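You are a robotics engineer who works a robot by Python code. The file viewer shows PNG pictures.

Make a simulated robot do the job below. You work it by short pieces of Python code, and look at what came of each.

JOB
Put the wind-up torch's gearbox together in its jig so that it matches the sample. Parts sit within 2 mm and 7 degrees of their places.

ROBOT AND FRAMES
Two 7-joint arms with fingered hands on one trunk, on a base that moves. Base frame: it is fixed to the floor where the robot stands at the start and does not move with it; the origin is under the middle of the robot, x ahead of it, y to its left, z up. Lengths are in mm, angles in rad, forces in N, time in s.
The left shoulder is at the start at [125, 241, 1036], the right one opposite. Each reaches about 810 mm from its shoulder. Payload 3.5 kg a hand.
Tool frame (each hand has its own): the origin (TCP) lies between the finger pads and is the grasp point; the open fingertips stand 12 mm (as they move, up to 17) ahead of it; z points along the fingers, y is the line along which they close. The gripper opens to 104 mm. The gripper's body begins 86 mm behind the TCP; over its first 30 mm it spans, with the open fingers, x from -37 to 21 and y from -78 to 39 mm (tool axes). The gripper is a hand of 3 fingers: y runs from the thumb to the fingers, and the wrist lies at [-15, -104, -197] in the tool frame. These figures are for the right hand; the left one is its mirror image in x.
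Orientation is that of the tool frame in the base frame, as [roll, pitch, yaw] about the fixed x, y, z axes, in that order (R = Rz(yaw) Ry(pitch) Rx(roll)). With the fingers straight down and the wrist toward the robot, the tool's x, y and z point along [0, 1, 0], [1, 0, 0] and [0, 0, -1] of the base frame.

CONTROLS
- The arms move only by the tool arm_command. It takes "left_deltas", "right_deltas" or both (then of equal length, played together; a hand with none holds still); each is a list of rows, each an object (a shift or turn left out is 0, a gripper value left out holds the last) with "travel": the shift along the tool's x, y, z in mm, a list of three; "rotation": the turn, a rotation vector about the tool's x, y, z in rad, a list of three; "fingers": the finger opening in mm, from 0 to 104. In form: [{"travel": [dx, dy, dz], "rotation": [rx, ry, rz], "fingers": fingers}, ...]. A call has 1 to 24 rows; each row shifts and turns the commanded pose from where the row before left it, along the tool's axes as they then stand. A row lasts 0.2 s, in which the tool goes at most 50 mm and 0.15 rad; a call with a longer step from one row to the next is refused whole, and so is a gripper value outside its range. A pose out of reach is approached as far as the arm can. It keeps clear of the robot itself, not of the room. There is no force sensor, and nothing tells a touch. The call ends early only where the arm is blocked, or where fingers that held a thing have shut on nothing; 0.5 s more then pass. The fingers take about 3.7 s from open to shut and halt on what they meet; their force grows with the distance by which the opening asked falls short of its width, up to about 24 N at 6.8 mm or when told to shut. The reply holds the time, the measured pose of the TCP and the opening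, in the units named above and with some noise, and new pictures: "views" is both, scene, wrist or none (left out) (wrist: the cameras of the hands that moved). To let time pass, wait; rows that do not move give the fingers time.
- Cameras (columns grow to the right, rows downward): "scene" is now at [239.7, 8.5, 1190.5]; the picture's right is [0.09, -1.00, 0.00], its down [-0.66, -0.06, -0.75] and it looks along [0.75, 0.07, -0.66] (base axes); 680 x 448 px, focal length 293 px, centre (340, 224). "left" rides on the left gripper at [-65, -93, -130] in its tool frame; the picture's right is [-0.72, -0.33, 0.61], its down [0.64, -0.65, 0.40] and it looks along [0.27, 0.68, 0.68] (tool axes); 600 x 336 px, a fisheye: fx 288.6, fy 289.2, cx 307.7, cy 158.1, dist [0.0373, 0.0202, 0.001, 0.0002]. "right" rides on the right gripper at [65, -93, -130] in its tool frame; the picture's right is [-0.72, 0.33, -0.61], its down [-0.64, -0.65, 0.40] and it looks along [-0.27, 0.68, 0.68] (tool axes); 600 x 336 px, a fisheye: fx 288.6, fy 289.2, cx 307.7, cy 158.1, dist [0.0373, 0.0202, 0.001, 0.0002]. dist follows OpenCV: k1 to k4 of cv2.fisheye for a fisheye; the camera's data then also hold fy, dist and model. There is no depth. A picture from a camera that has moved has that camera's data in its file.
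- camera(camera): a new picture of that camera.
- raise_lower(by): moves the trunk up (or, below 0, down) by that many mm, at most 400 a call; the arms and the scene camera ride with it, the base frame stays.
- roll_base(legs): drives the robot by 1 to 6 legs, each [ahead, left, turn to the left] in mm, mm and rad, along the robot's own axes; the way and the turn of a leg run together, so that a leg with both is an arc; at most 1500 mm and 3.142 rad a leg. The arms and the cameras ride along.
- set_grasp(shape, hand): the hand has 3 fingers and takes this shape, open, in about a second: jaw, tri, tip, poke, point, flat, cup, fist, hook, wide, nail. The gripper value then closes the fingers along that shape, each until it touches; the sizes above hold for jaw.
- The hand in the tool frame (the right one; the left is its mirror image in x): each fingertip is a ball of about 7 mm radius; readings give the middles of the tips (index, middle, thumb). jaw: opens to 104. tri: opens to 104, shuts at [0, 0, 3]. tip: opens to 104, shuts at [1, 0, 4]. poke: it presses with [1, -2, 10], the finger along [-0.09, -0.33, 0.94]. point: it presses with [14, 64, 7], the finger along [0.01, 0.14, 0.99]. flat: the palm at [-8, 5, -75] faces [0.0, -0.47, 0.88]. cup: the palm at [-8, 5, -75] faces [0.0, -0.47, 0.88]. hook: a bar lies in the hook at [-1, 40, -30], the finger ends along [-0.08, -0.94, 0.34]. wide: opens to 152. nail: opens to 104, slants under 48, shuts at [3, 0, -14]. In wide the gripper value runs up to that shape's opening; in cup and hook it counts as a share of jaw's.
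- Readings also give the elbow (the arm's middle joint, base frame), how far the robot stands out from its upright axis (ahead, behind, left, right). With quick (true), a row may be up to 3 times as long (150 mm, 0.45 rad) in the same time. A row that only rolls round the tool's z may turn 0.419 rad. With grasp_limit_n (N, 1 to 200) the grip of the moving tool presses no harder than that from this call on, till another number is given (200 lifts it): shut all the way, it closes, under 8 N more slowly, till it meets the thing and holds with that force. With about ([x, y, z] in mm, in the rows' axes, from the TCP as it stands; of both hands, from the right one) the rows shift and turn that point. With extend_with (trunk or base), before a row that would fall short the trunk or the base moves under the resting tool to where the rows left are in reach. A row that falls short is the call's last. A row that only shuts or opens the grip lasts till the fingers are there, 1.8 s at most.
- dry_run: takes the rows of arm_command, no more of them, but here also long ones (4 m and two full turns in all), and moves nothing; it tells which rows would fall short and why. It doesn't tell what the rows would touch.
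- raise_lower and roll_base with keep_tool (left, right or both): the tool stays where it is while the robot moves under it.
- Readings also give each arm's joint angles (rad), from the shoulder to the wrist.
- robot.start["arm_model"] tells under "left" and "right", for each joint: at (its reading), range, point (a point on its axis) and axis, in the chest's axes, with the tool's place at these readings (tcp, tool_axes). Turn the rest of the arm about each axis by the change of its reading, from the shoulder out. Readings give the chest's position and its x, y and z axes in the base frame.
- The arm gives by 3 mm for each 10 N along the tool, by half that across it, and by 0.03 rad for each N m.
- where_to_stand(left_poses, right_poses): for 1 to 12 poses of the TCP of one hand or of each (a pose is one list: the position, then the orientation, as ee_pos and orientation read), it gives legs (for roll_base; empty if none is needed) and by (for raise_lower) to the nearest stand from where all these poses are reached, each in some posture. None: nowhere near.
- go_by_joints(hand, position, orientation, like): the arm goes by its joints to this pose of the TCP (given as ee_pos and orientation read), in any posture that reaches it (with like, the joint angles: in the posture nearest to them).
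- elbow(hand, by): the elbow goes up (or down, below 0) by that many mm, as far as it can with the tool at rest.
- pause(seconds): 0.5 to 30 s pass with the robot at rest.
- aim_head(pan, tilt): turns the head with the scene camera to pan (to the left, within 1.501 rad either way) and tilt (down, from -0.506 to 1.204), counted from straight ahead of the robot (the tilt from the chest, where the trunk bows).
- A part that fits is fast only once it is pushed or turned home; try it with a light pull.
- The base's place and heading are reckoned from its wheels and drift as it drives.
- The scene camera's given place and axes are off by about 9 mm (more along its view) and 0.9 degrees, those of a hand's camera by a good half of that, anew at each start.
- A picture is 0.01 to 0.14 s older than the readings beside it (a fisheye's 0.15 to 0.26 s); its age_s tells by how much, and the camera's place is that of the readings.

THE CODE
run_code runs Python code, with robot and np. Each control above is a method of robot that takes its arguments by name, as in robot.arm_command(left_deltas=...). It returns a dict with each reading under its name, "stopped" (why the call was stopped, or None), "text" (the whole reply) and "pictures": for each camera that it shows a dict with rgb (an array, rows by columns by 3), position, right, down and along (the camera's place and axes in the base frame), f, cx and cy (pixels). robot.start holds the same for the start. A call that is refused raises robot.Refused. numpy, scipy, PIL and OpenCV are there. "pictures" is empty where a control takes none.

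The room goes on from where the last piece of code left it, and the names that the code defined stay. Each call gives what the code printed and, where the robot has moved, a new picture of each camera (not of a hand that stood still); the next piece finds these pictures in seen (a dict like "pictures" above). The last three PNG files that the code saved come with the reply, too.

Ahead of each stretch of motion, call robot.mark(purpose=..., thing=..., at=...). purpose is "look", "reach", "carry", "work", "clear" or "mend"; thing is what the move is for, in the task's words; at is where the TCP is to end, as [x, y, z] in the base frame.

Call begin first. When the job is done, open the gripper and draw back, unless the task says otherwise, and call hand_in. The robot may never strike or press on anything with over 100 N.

Request:
begin()

```text
The code runs in /workdir/runs/start0.
t: 0.0
left_ee_pos: [430.8, 282.8, 1104.1]
left_orientation: [-3.14, 0.0, 1.573]
left_gripper_width: 103.5
left_shape: jaw
left_fingertips: [[-5.9, 58.0, 2.8], [11.7, 59.6, 4.4], [0.2, -58.5, 2.6]]
left_joint angles: [2.213, 1.072, -0.876, 2.11, 1.669, -2.011, 1.009]
left_elbow: [273.7, 494.4, 1111.4]
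right_ee_pos: [451.1, -142.1, 1069.2]
right_orientation: [3.141, 0.001, 1.572]
right_gripper_width: 103.3
right_shape: jaw
right_fingertips: [[6.2, 57.6, 2.6], [-11.0, 59.0, 4.3], [-0.1, -59.2, 1.9]]
right_joint angles: [2.192, 0.644, -1.011, 2.138, 1.538, -2.011, 1.414]
right_elbow: [362.5, -400.5, 1133.4]
trunk travel left (down, up): [-136.0, 618.0]
robot x, y, heading: [-2.5, 0.9, 0.003]
stands out: [527.0, 240.0, 569.0, 474.0]
chest position: [105.9, -0.1, 1042.7]
chest axes: [[0.9557, 0.0, -0.2943], [0.0, 1.0, 0.0], [0.2943, 0.0, 0.9557]]
head pan, tilt: [0.091, 0.723]
at 0 s; pictures: scene, right, left
```

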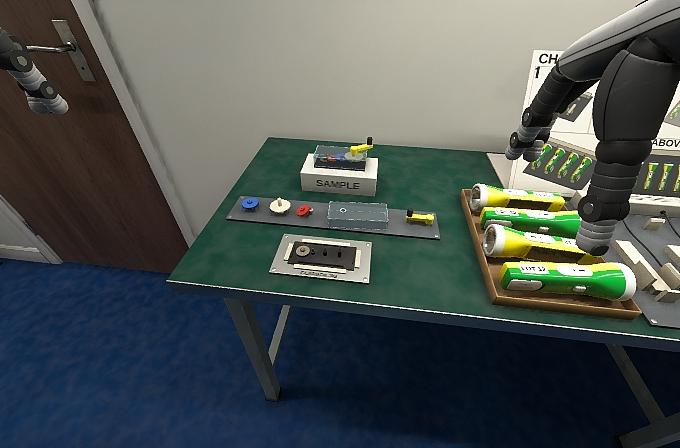

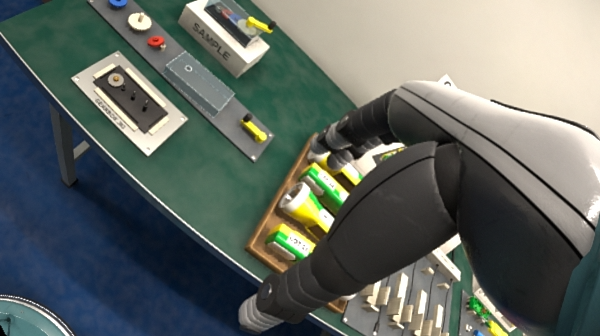

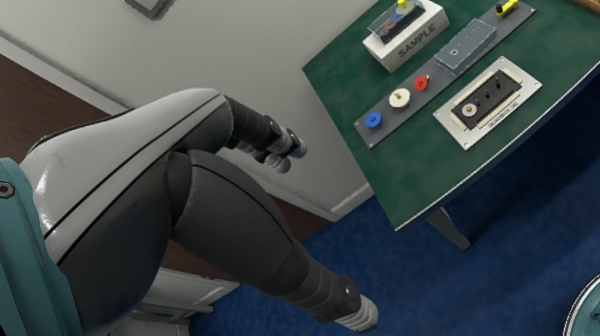

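```python
import numpy as np, cv2
from PIL import Image
print(robot.start.keys())
for k,p in robot.start['pictures'].items():
    print(k,{a:(b if a!='rgb' else b.shape) for a,b in p.items()})
print(robot.start['arm_model'])
def crop(p,box,s,name):
    im=Image.fromarray(np.asarray(p['rgb'] if isinstance(p,dict) else p).astype(np.uint8)).crop(box)
    im=im.resize((im.width*s,im.height*s),Image.BICUBIC); im.save(name)
P0=robot.start['pictures']
crop(P0['scene'],(215,125,455,295),5,'a.png')
crop(P0['right'],(60,0,290,170),5,'b.png')
crop(P0['left'],(330,0,560,170),5,'c.png')
```

```text
dict_keys(['stopped', 'text', 't', 'left_ee_pos', 'left_orientation', 'left_gripper_width', 'left_shape', 'left_fingertips', 'left_joint angles', 'left_elbow', 'right_ee_pos', 'right_orientation', 'right_gripper_width', 'right_shape', 'right_fingertips', 'right_joint angles', 'right_elbow', 'trunk travel left (down, up)', 'robot x, y, heading', 'stands out', 'chest position', 'chest axes', 'head pan, tilt', 'pictures', 'arm_model'])
scene {'position': array([ 239.7,    8.5, 1190.5]), 'right': array([ 0.0905, -0.9959,  0.    ]), 'down': array([-0.6588, -0.0599, -0.75  ]), 'along': array([ 0.7469,  0.0679, -0.6615]), 'f': 292.8, 'cx': 340.0, 'cy': 224.0, 'age_s': 0.084, 'rgb': (448, 680, 3)}
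right {'position': array([ 357.8,  -76.8, 1197.7]), 'right': array([ 0.327 , -0.7184,  0.614 ]), 'down': array([-0.6515, -0.642 , -0.4043]), 'along': array([ 0.6847, -0.2678, -0.6779]), 'f': 288.6, 'cx': 307.7, 'cy': 158.1, 'fy': 289.2, 'dist': array([0.0373, 0.0202, 0.001 , 0.0002]), 'model': 'fisheye', 'age_s': 0.214, 'rgb': (336, 600, 3)}
left {'position': array([ 338.2,  217.6, 1231.5]), 'right': array([-0.3273, -0.7196, -0.6124]), 'down': array([-0.6514,  0.6414, -0.4054]), 'along': array([ 0.6845,  0.2662, -0.6787]), 'f': 288.6, 'cx': 307.7, 'cy': 158.1, 'fy': 289.2, 'dist': array([0.0373, 0.0202, 0.001 , 0.0002]), 'model': 'fisheye', 'age_s': 0.165, 'rgb': (336, 600, 3)}
{'left': {'at': [2.2129, 1.07181, -0.87616, 2.10923, 1.66819, -2.0101, 1.00897], 'range': [[-1.15192, 2.96706], [-0.40143, 2.56563], [-2.56563, 2.56563], [0.03491, 2.51327], [-2.86234, 2.86234], [-2.00713, 2.00713], [-3.00197, 3.00197]], 'point': [[20.0, 173.5, 0.0], [20.0, 240.5, 0.0], [54.7, 320.0, 25.9], [140.1, 494.8, 112.8], [146.3, 442.8, 190.4], [134.6, 297.8, 311.5], [179.2, 297.8, 279.3]], 'axis': [[0.0, -1.0, 0.0], [-0.5989, 0.0, 0.8009], [-0.3833, -0.8781, -0.2866], [0.9102, -0.3064, -0.2786], [0.0619, 0.7659, -0.6399], [-0.496, -0.5328, -0.6857], [-0.8102, 0.0, 0.5861]], 'slides': [False, False, False, False, False, False, False], 'tcp': [292.5, 282.7, 153.7], 'tool_axes': [[-0.0001, 1.0, 0.0], [0.9557, 0.0001, 0.2943], [0.2943, 0.0, -0.9557]]}, 'right': {'at': [2.19178, 0.64368, -1.01055, 2.13873, 1.53781, -2.00992, 1.41424], 'range': [[-1.15192, 2.96706], [-0.40143, 2.56563], [-2.56563, 2.56563], [0.03491, 2.51327], [-2.86234, 2.86234], [-2.00713, 2.00713], [-3.00197, 3.00197]], 'point': [[20.0, -173.5, 0.0], [20.0, -240.5, 0.0], [78.9, -294.8, 42.1], [219.2, -402.0, 161.3], [213.2,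 -326.5, 216.2], [163.6, -157.2, 285.0], [208.2, -157.2, 252.7]], 'axis': [[0.0, -1.0, 0.0], [0.5819, 0.0, -0.8133], [0.6505, -0.6001, 0.4655], [-0.7523, -0.4251, 0.5034], [-0.2621, 0.894, 0.3633], [0.5793, -0.1554, 0.8002], [0.81, 0.0002, -0.5864]], 'slides': [False, False, False, False, False, False, False], 'tcp': [321.4, -142.1, 127.1], 'tool_axes': [[-0.0004, 1.0, -0.0003], [0.9558, 0.0005, 0.294], [0.294, -0.0002, -0.9558]]}}
at 0 s; pictures: a.png, b.png, c.png
```

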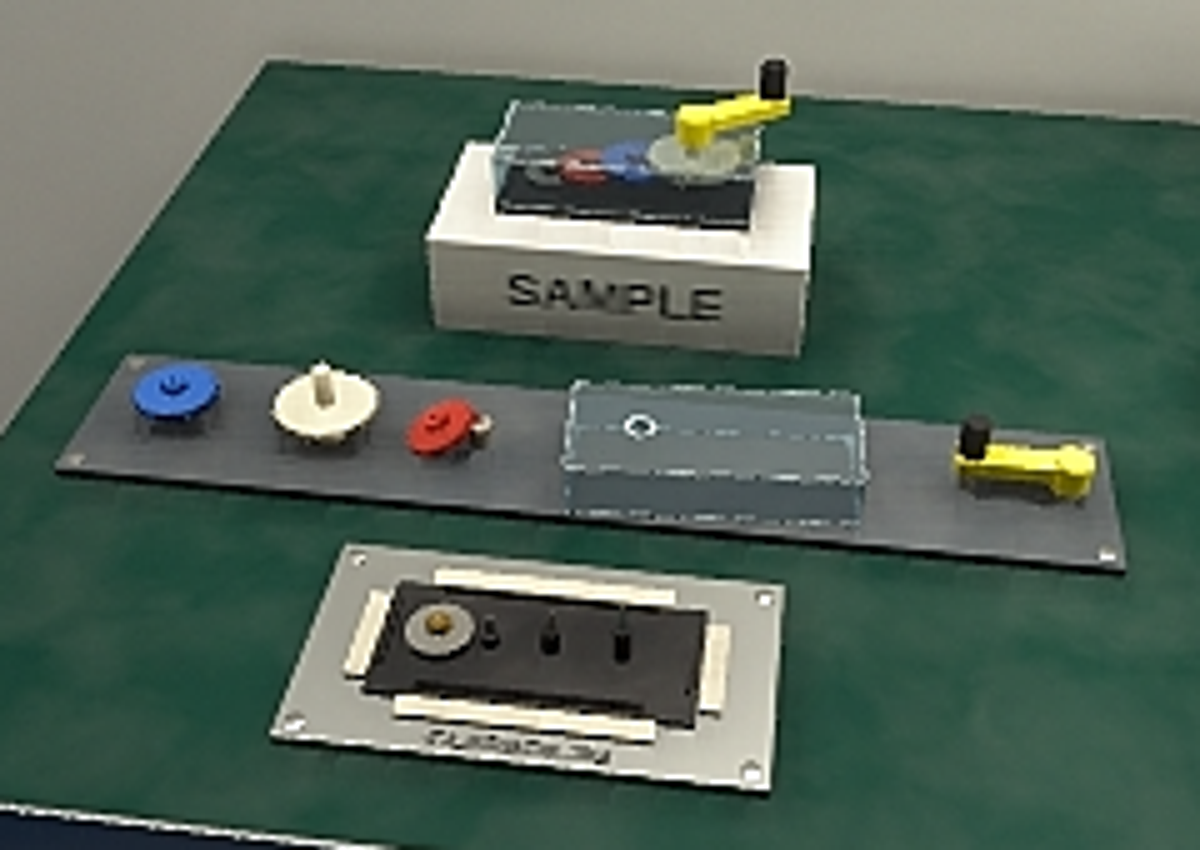

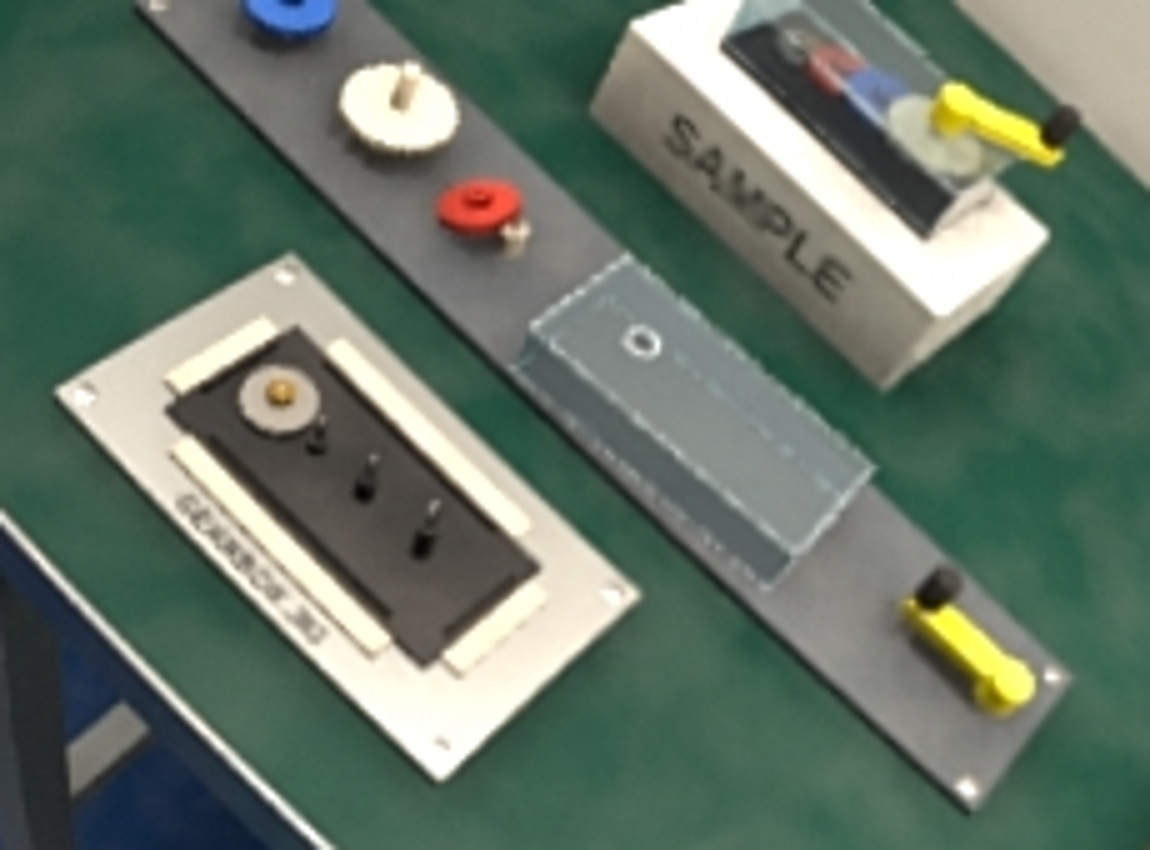

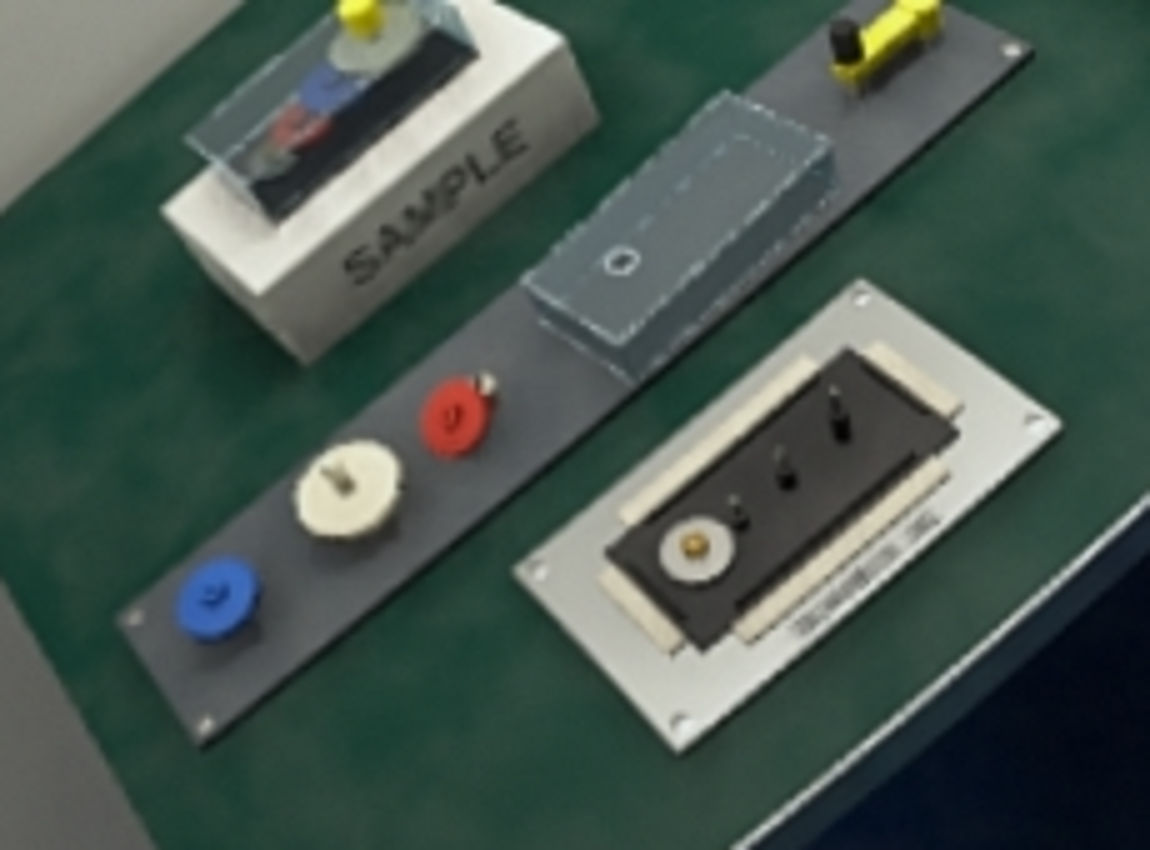

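```python
def snap(cam,n=8):
    ps=[robot.camera(camera=cam)['pictures'][cam] for _ in range(n)]
    p=dict(ps[-1]); p['rgb']=np.mean([q['rgb'].astype(float) for q in ps],0)
    for k in ['position','right','down','along']:
        p[k]=np.mean([q[k] for q in ps],0)
    p['all']=ps
    return p
S0=snap('scene',12);R0=snap('right',12);L0=snap('left',12)
for p in (S0,R0,L0):
    print(np.std([q['position'] for q in p['all']],0), np.std([q['rgb'].astype(float) for q in p['all']],0).mean(), p['position'])
def crop(p,box,s,name,gamma=1.0,grid=0):
    a=np.asarray(p['rgb'] if isinstance(p,dict) else p).astype(np.float32)
    a=a[box[1]:box[3],box[0]:box[2]]
    a=cv2.resize(a,None,fx=s,fy=s,interpolation=cv2.INTER_CUBIC)
    a=255*(np.clip(a,0,255)/255)**gamma
    a=np.ascontiguousarray(a.astype(np.uint8))
    if grid:
        for x in range((box[0]//grid+1)*grid,box[2],grid):
            X=int((x-box[0]+.5)*s); cv2.line(a,(X,0),(X,8),(255,255,0),1); cv2.putText(a,str(x),(X-12,20),0,.4,(255,255,0),1)
        for y in range((box[1]//grid+1)*grid,box[3],grid):
            Y=int((y-box[1]+.5)*s); cv2.line(a,(0,Y),(8,Y),(255,255,0),1); cv2.putText(a,str(y),(10,Y+4),0,.4,(255,255,0),1)
    if name: Image.fromarray(a).save(name)
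    return a
crop(S0,(230,185,330,230),12,'a.png',.8)
crop(S0,(295,130,385,195),12,'b.png',.8)
crop(S0,(275,228,375,285),12,'c.png',.7)
print(robot.camera(camera='scene')['text'])
```

```text
[2.84217094e-14 0.00000000e+00 0.00000000e+00] 0.7069730544562957 [ 239.7    8.5 1190.5]
[1.13686838e-13 1.42108547e-14 2.27373675e-13] 5.061025455327622 [ 357.8  -76.8 1197.7]
[5.68434189e-14 5.68434189e-14 0.00000000e+00] 4.799829289557892 [ 338.2  217.6 1231.5]
taken
at 0 s; pictures: a.png, b.png, c.png
```

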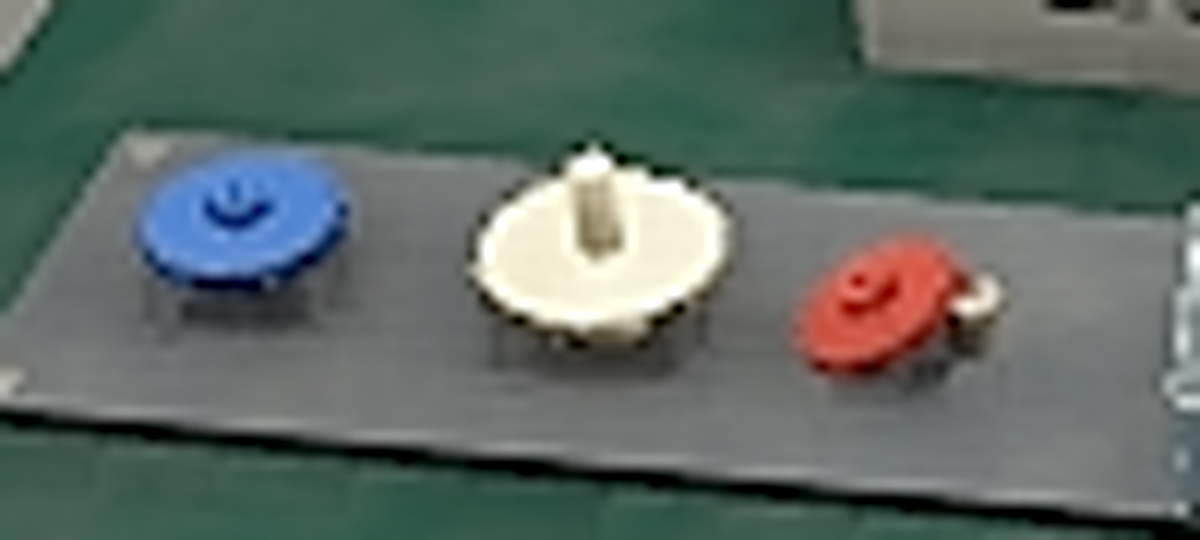

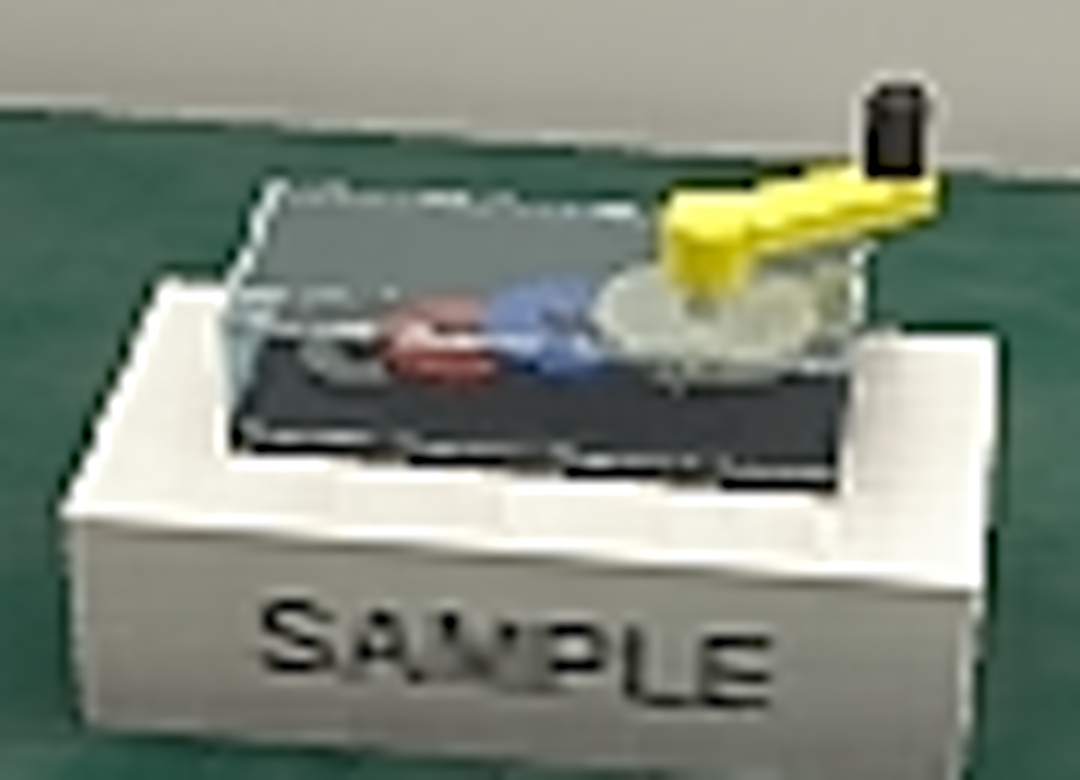

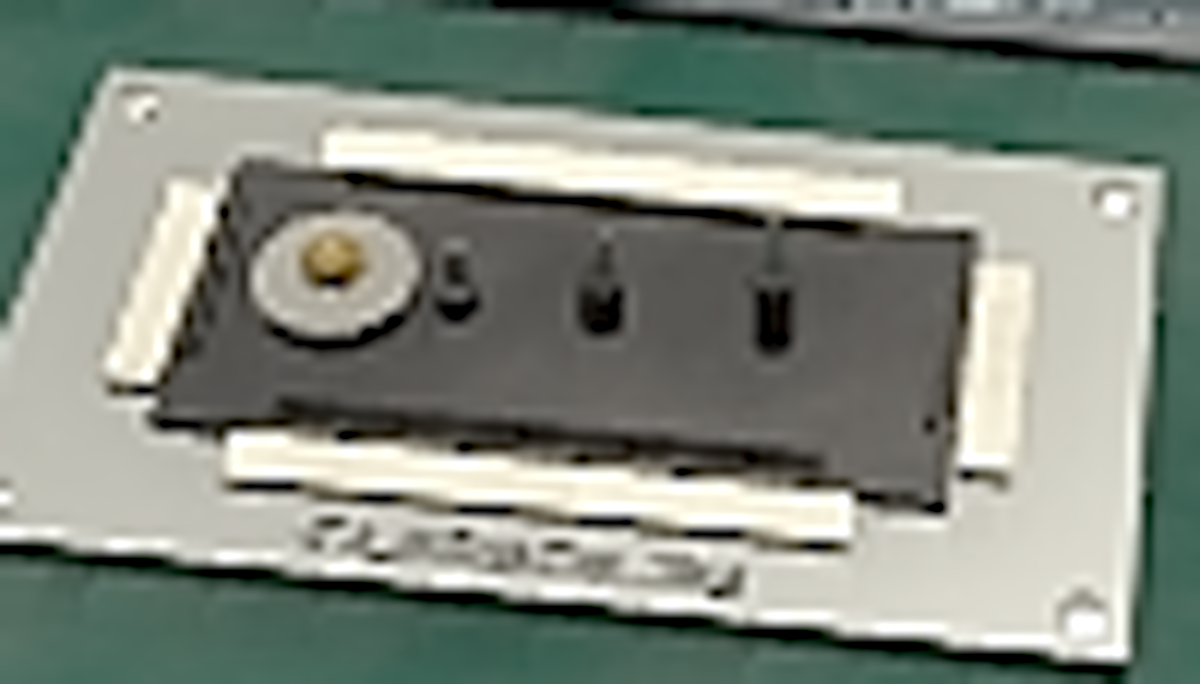

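```python
crop(R0,(60,0,200,100),9,'a.png',.7,10)
crop(R0,(60,60,200,160),9,'b.png',.7,10)
crop(R0,(155,0,295,170),7,'c.png',.8,10)
```

```text
at 0 s; pictures: a.png, b.png, c.png
```

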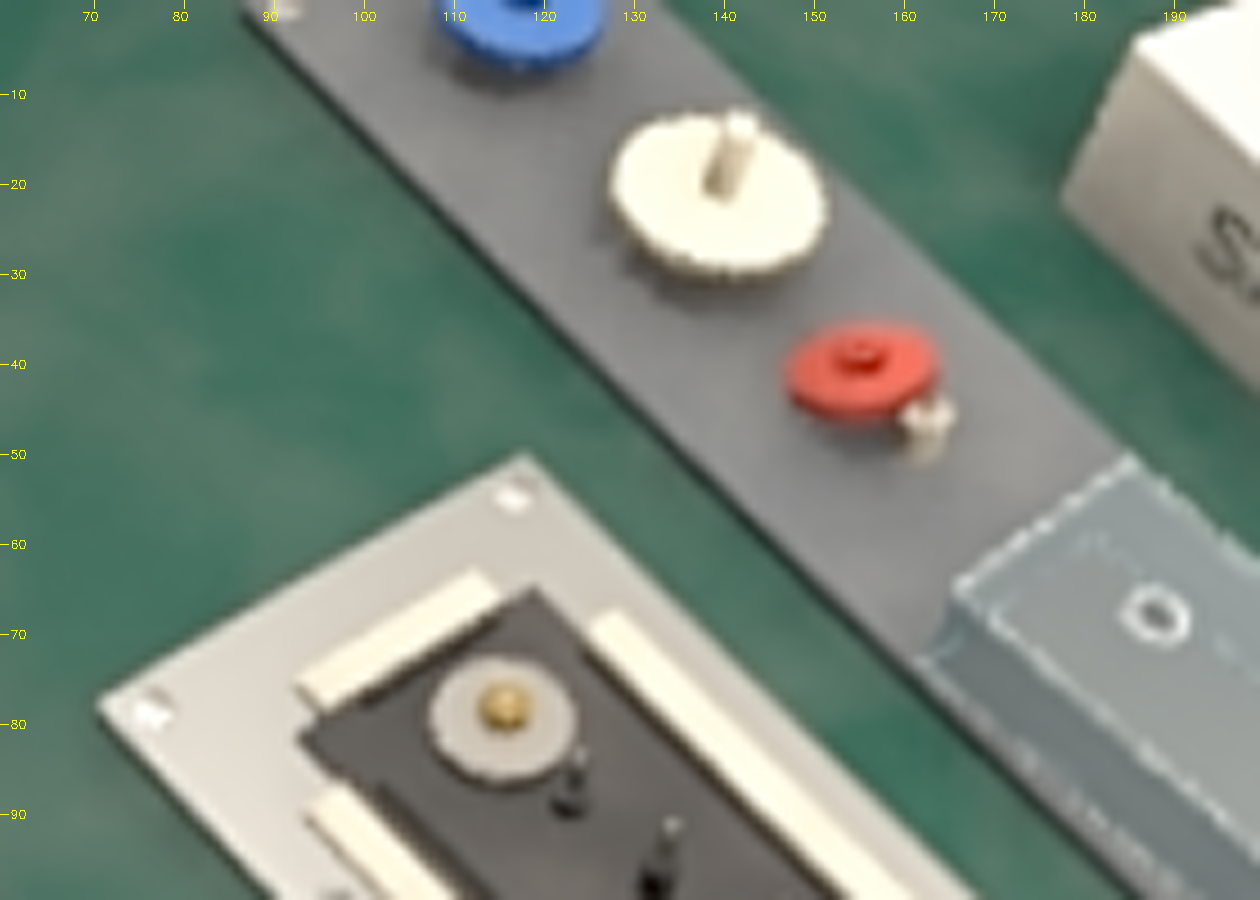

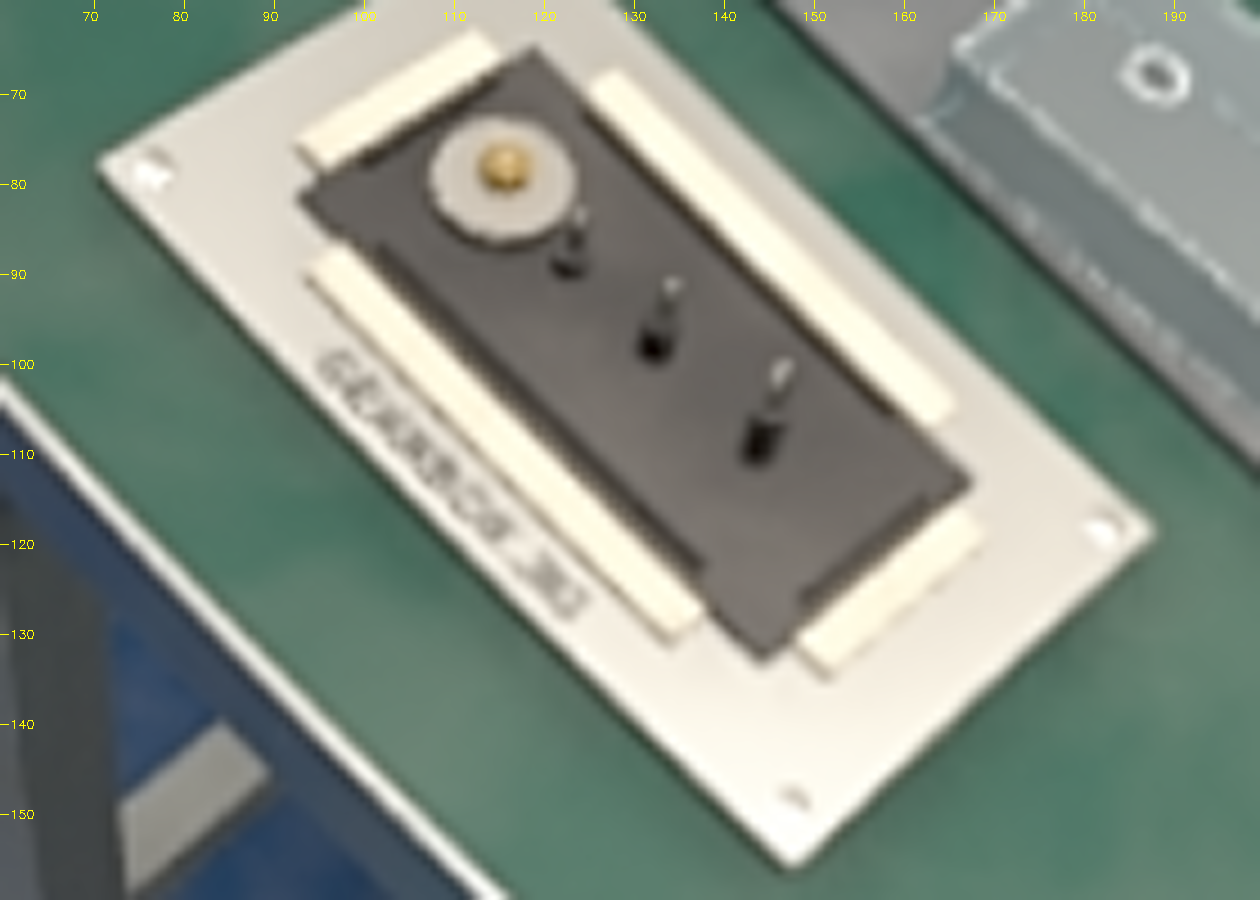

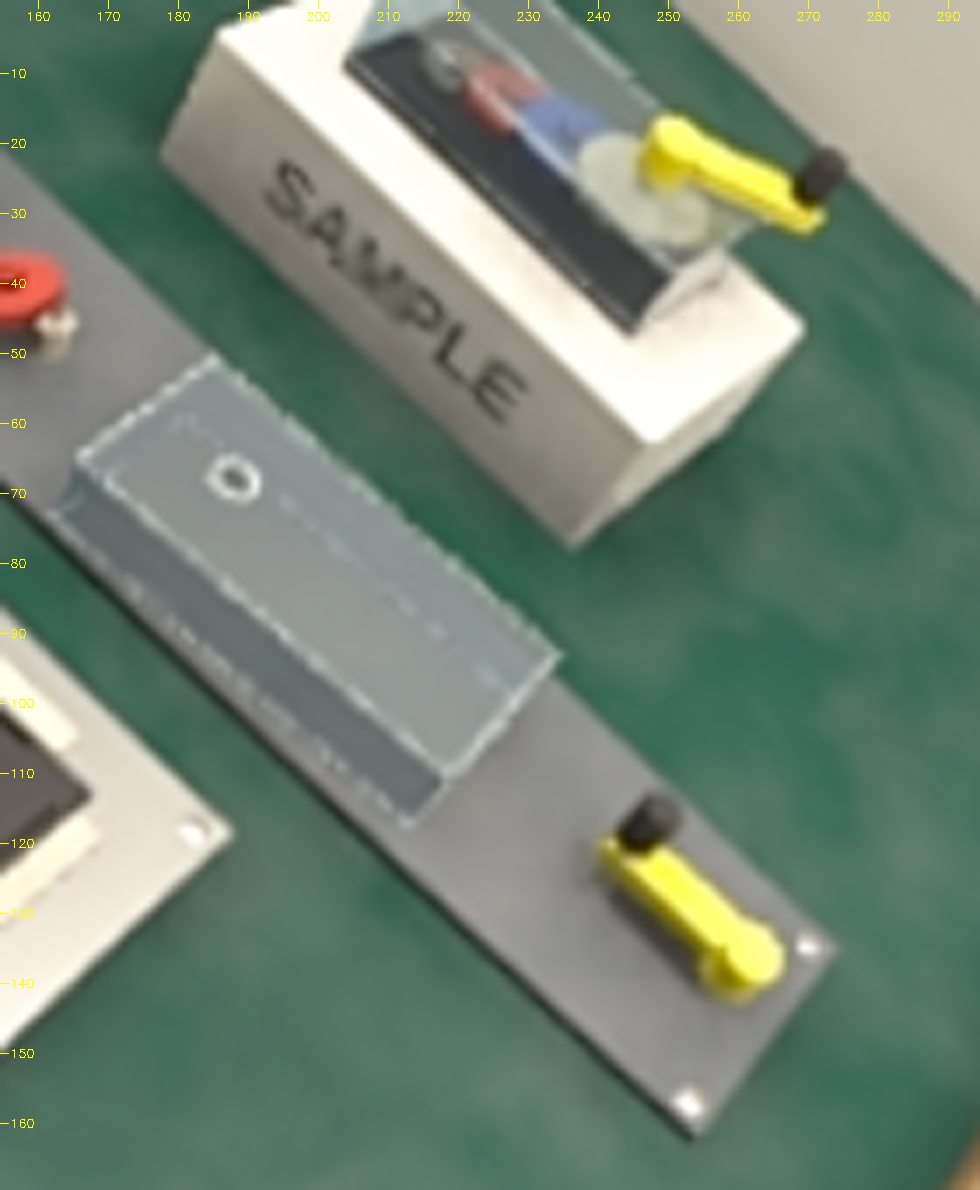

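```python
crop(L0,(345,55,465,160),10,'a.png',.7,10)
crop(L0,(425,45,550,160),9,'b.png',.7,10)
crop(L0,(355,0,545,90),7,'c.png',.8,10)
```

```text
at 0 s; pictures: a.png, b.png, c.png
```

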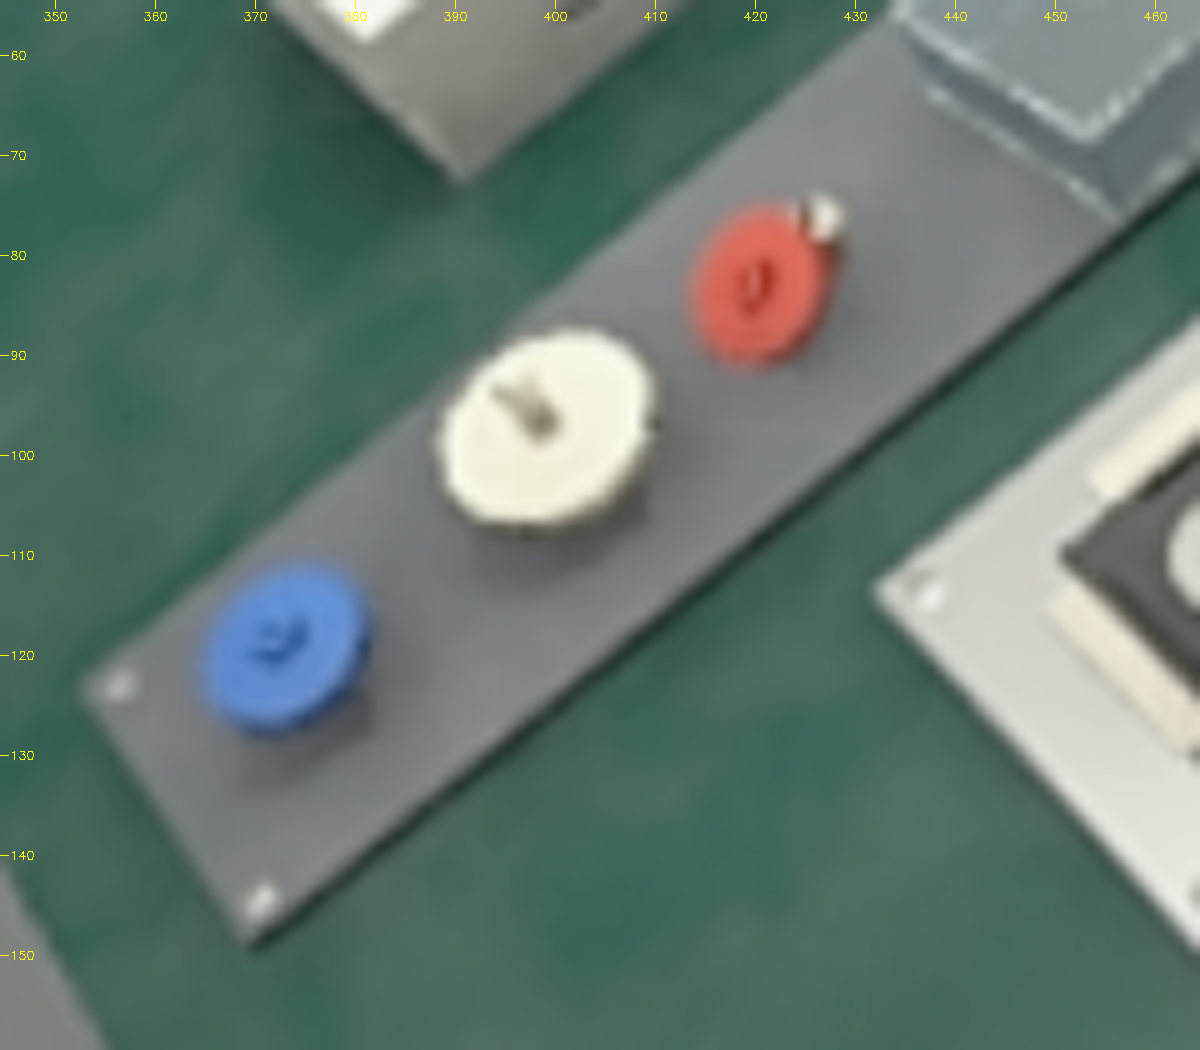

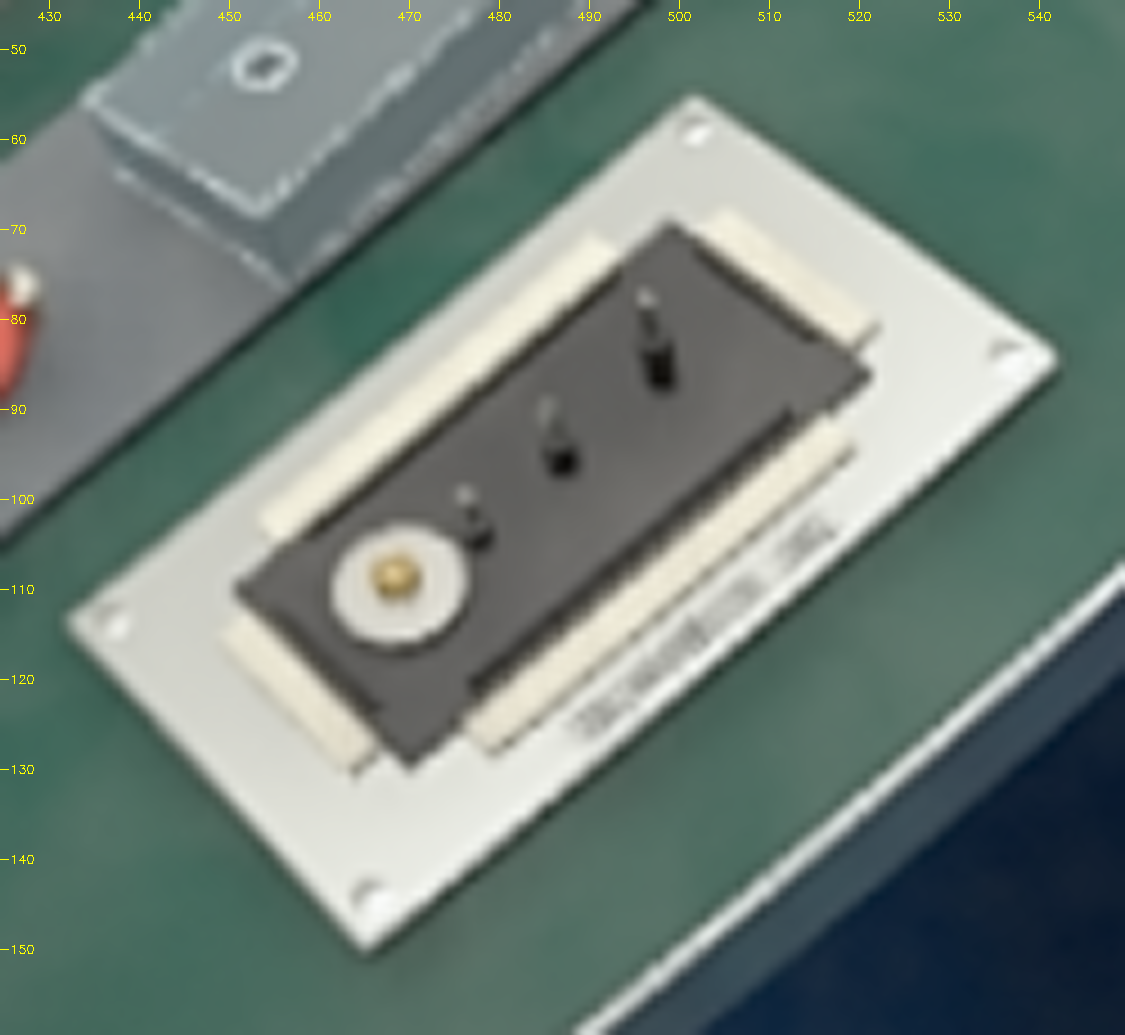

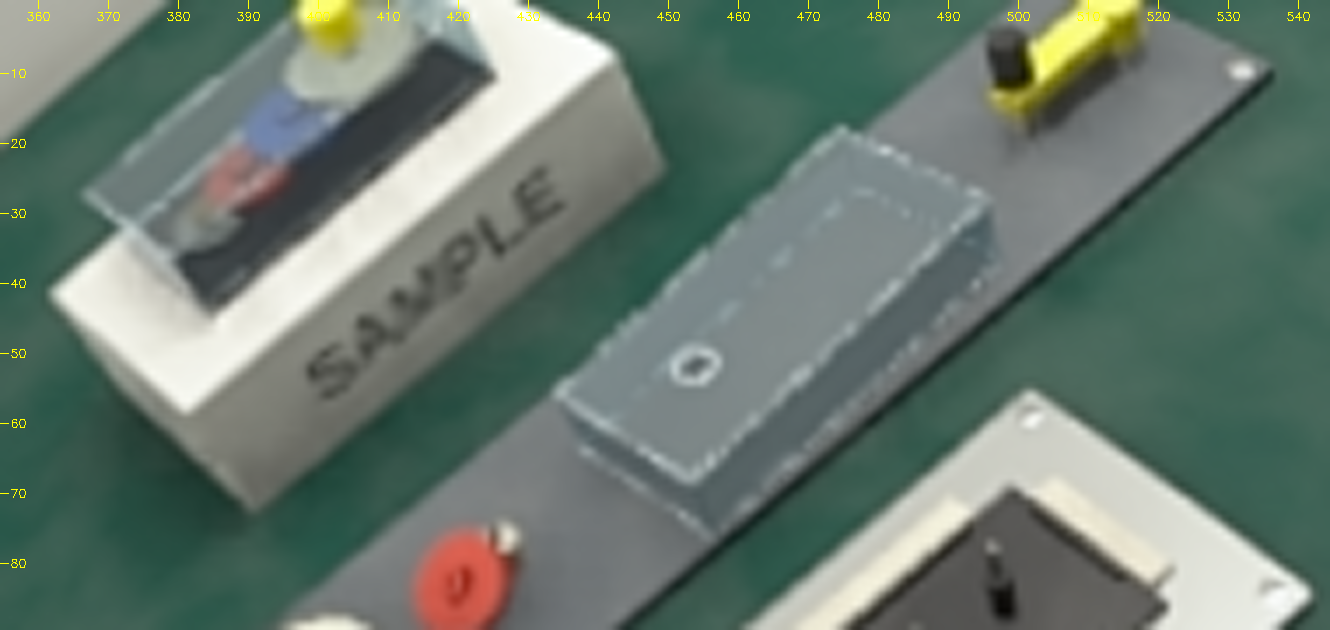

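```python
crop(S0,(262,222,382,292),10,'a.png',.7,10)
crop(S0,(220,180,340,235),10,'b.png',.8,10)
crop(S0,(320,190,450,248),10,'c.png',.8,10)
```

```text
at 0 s; pictures: a.png, b.png, c.png
```

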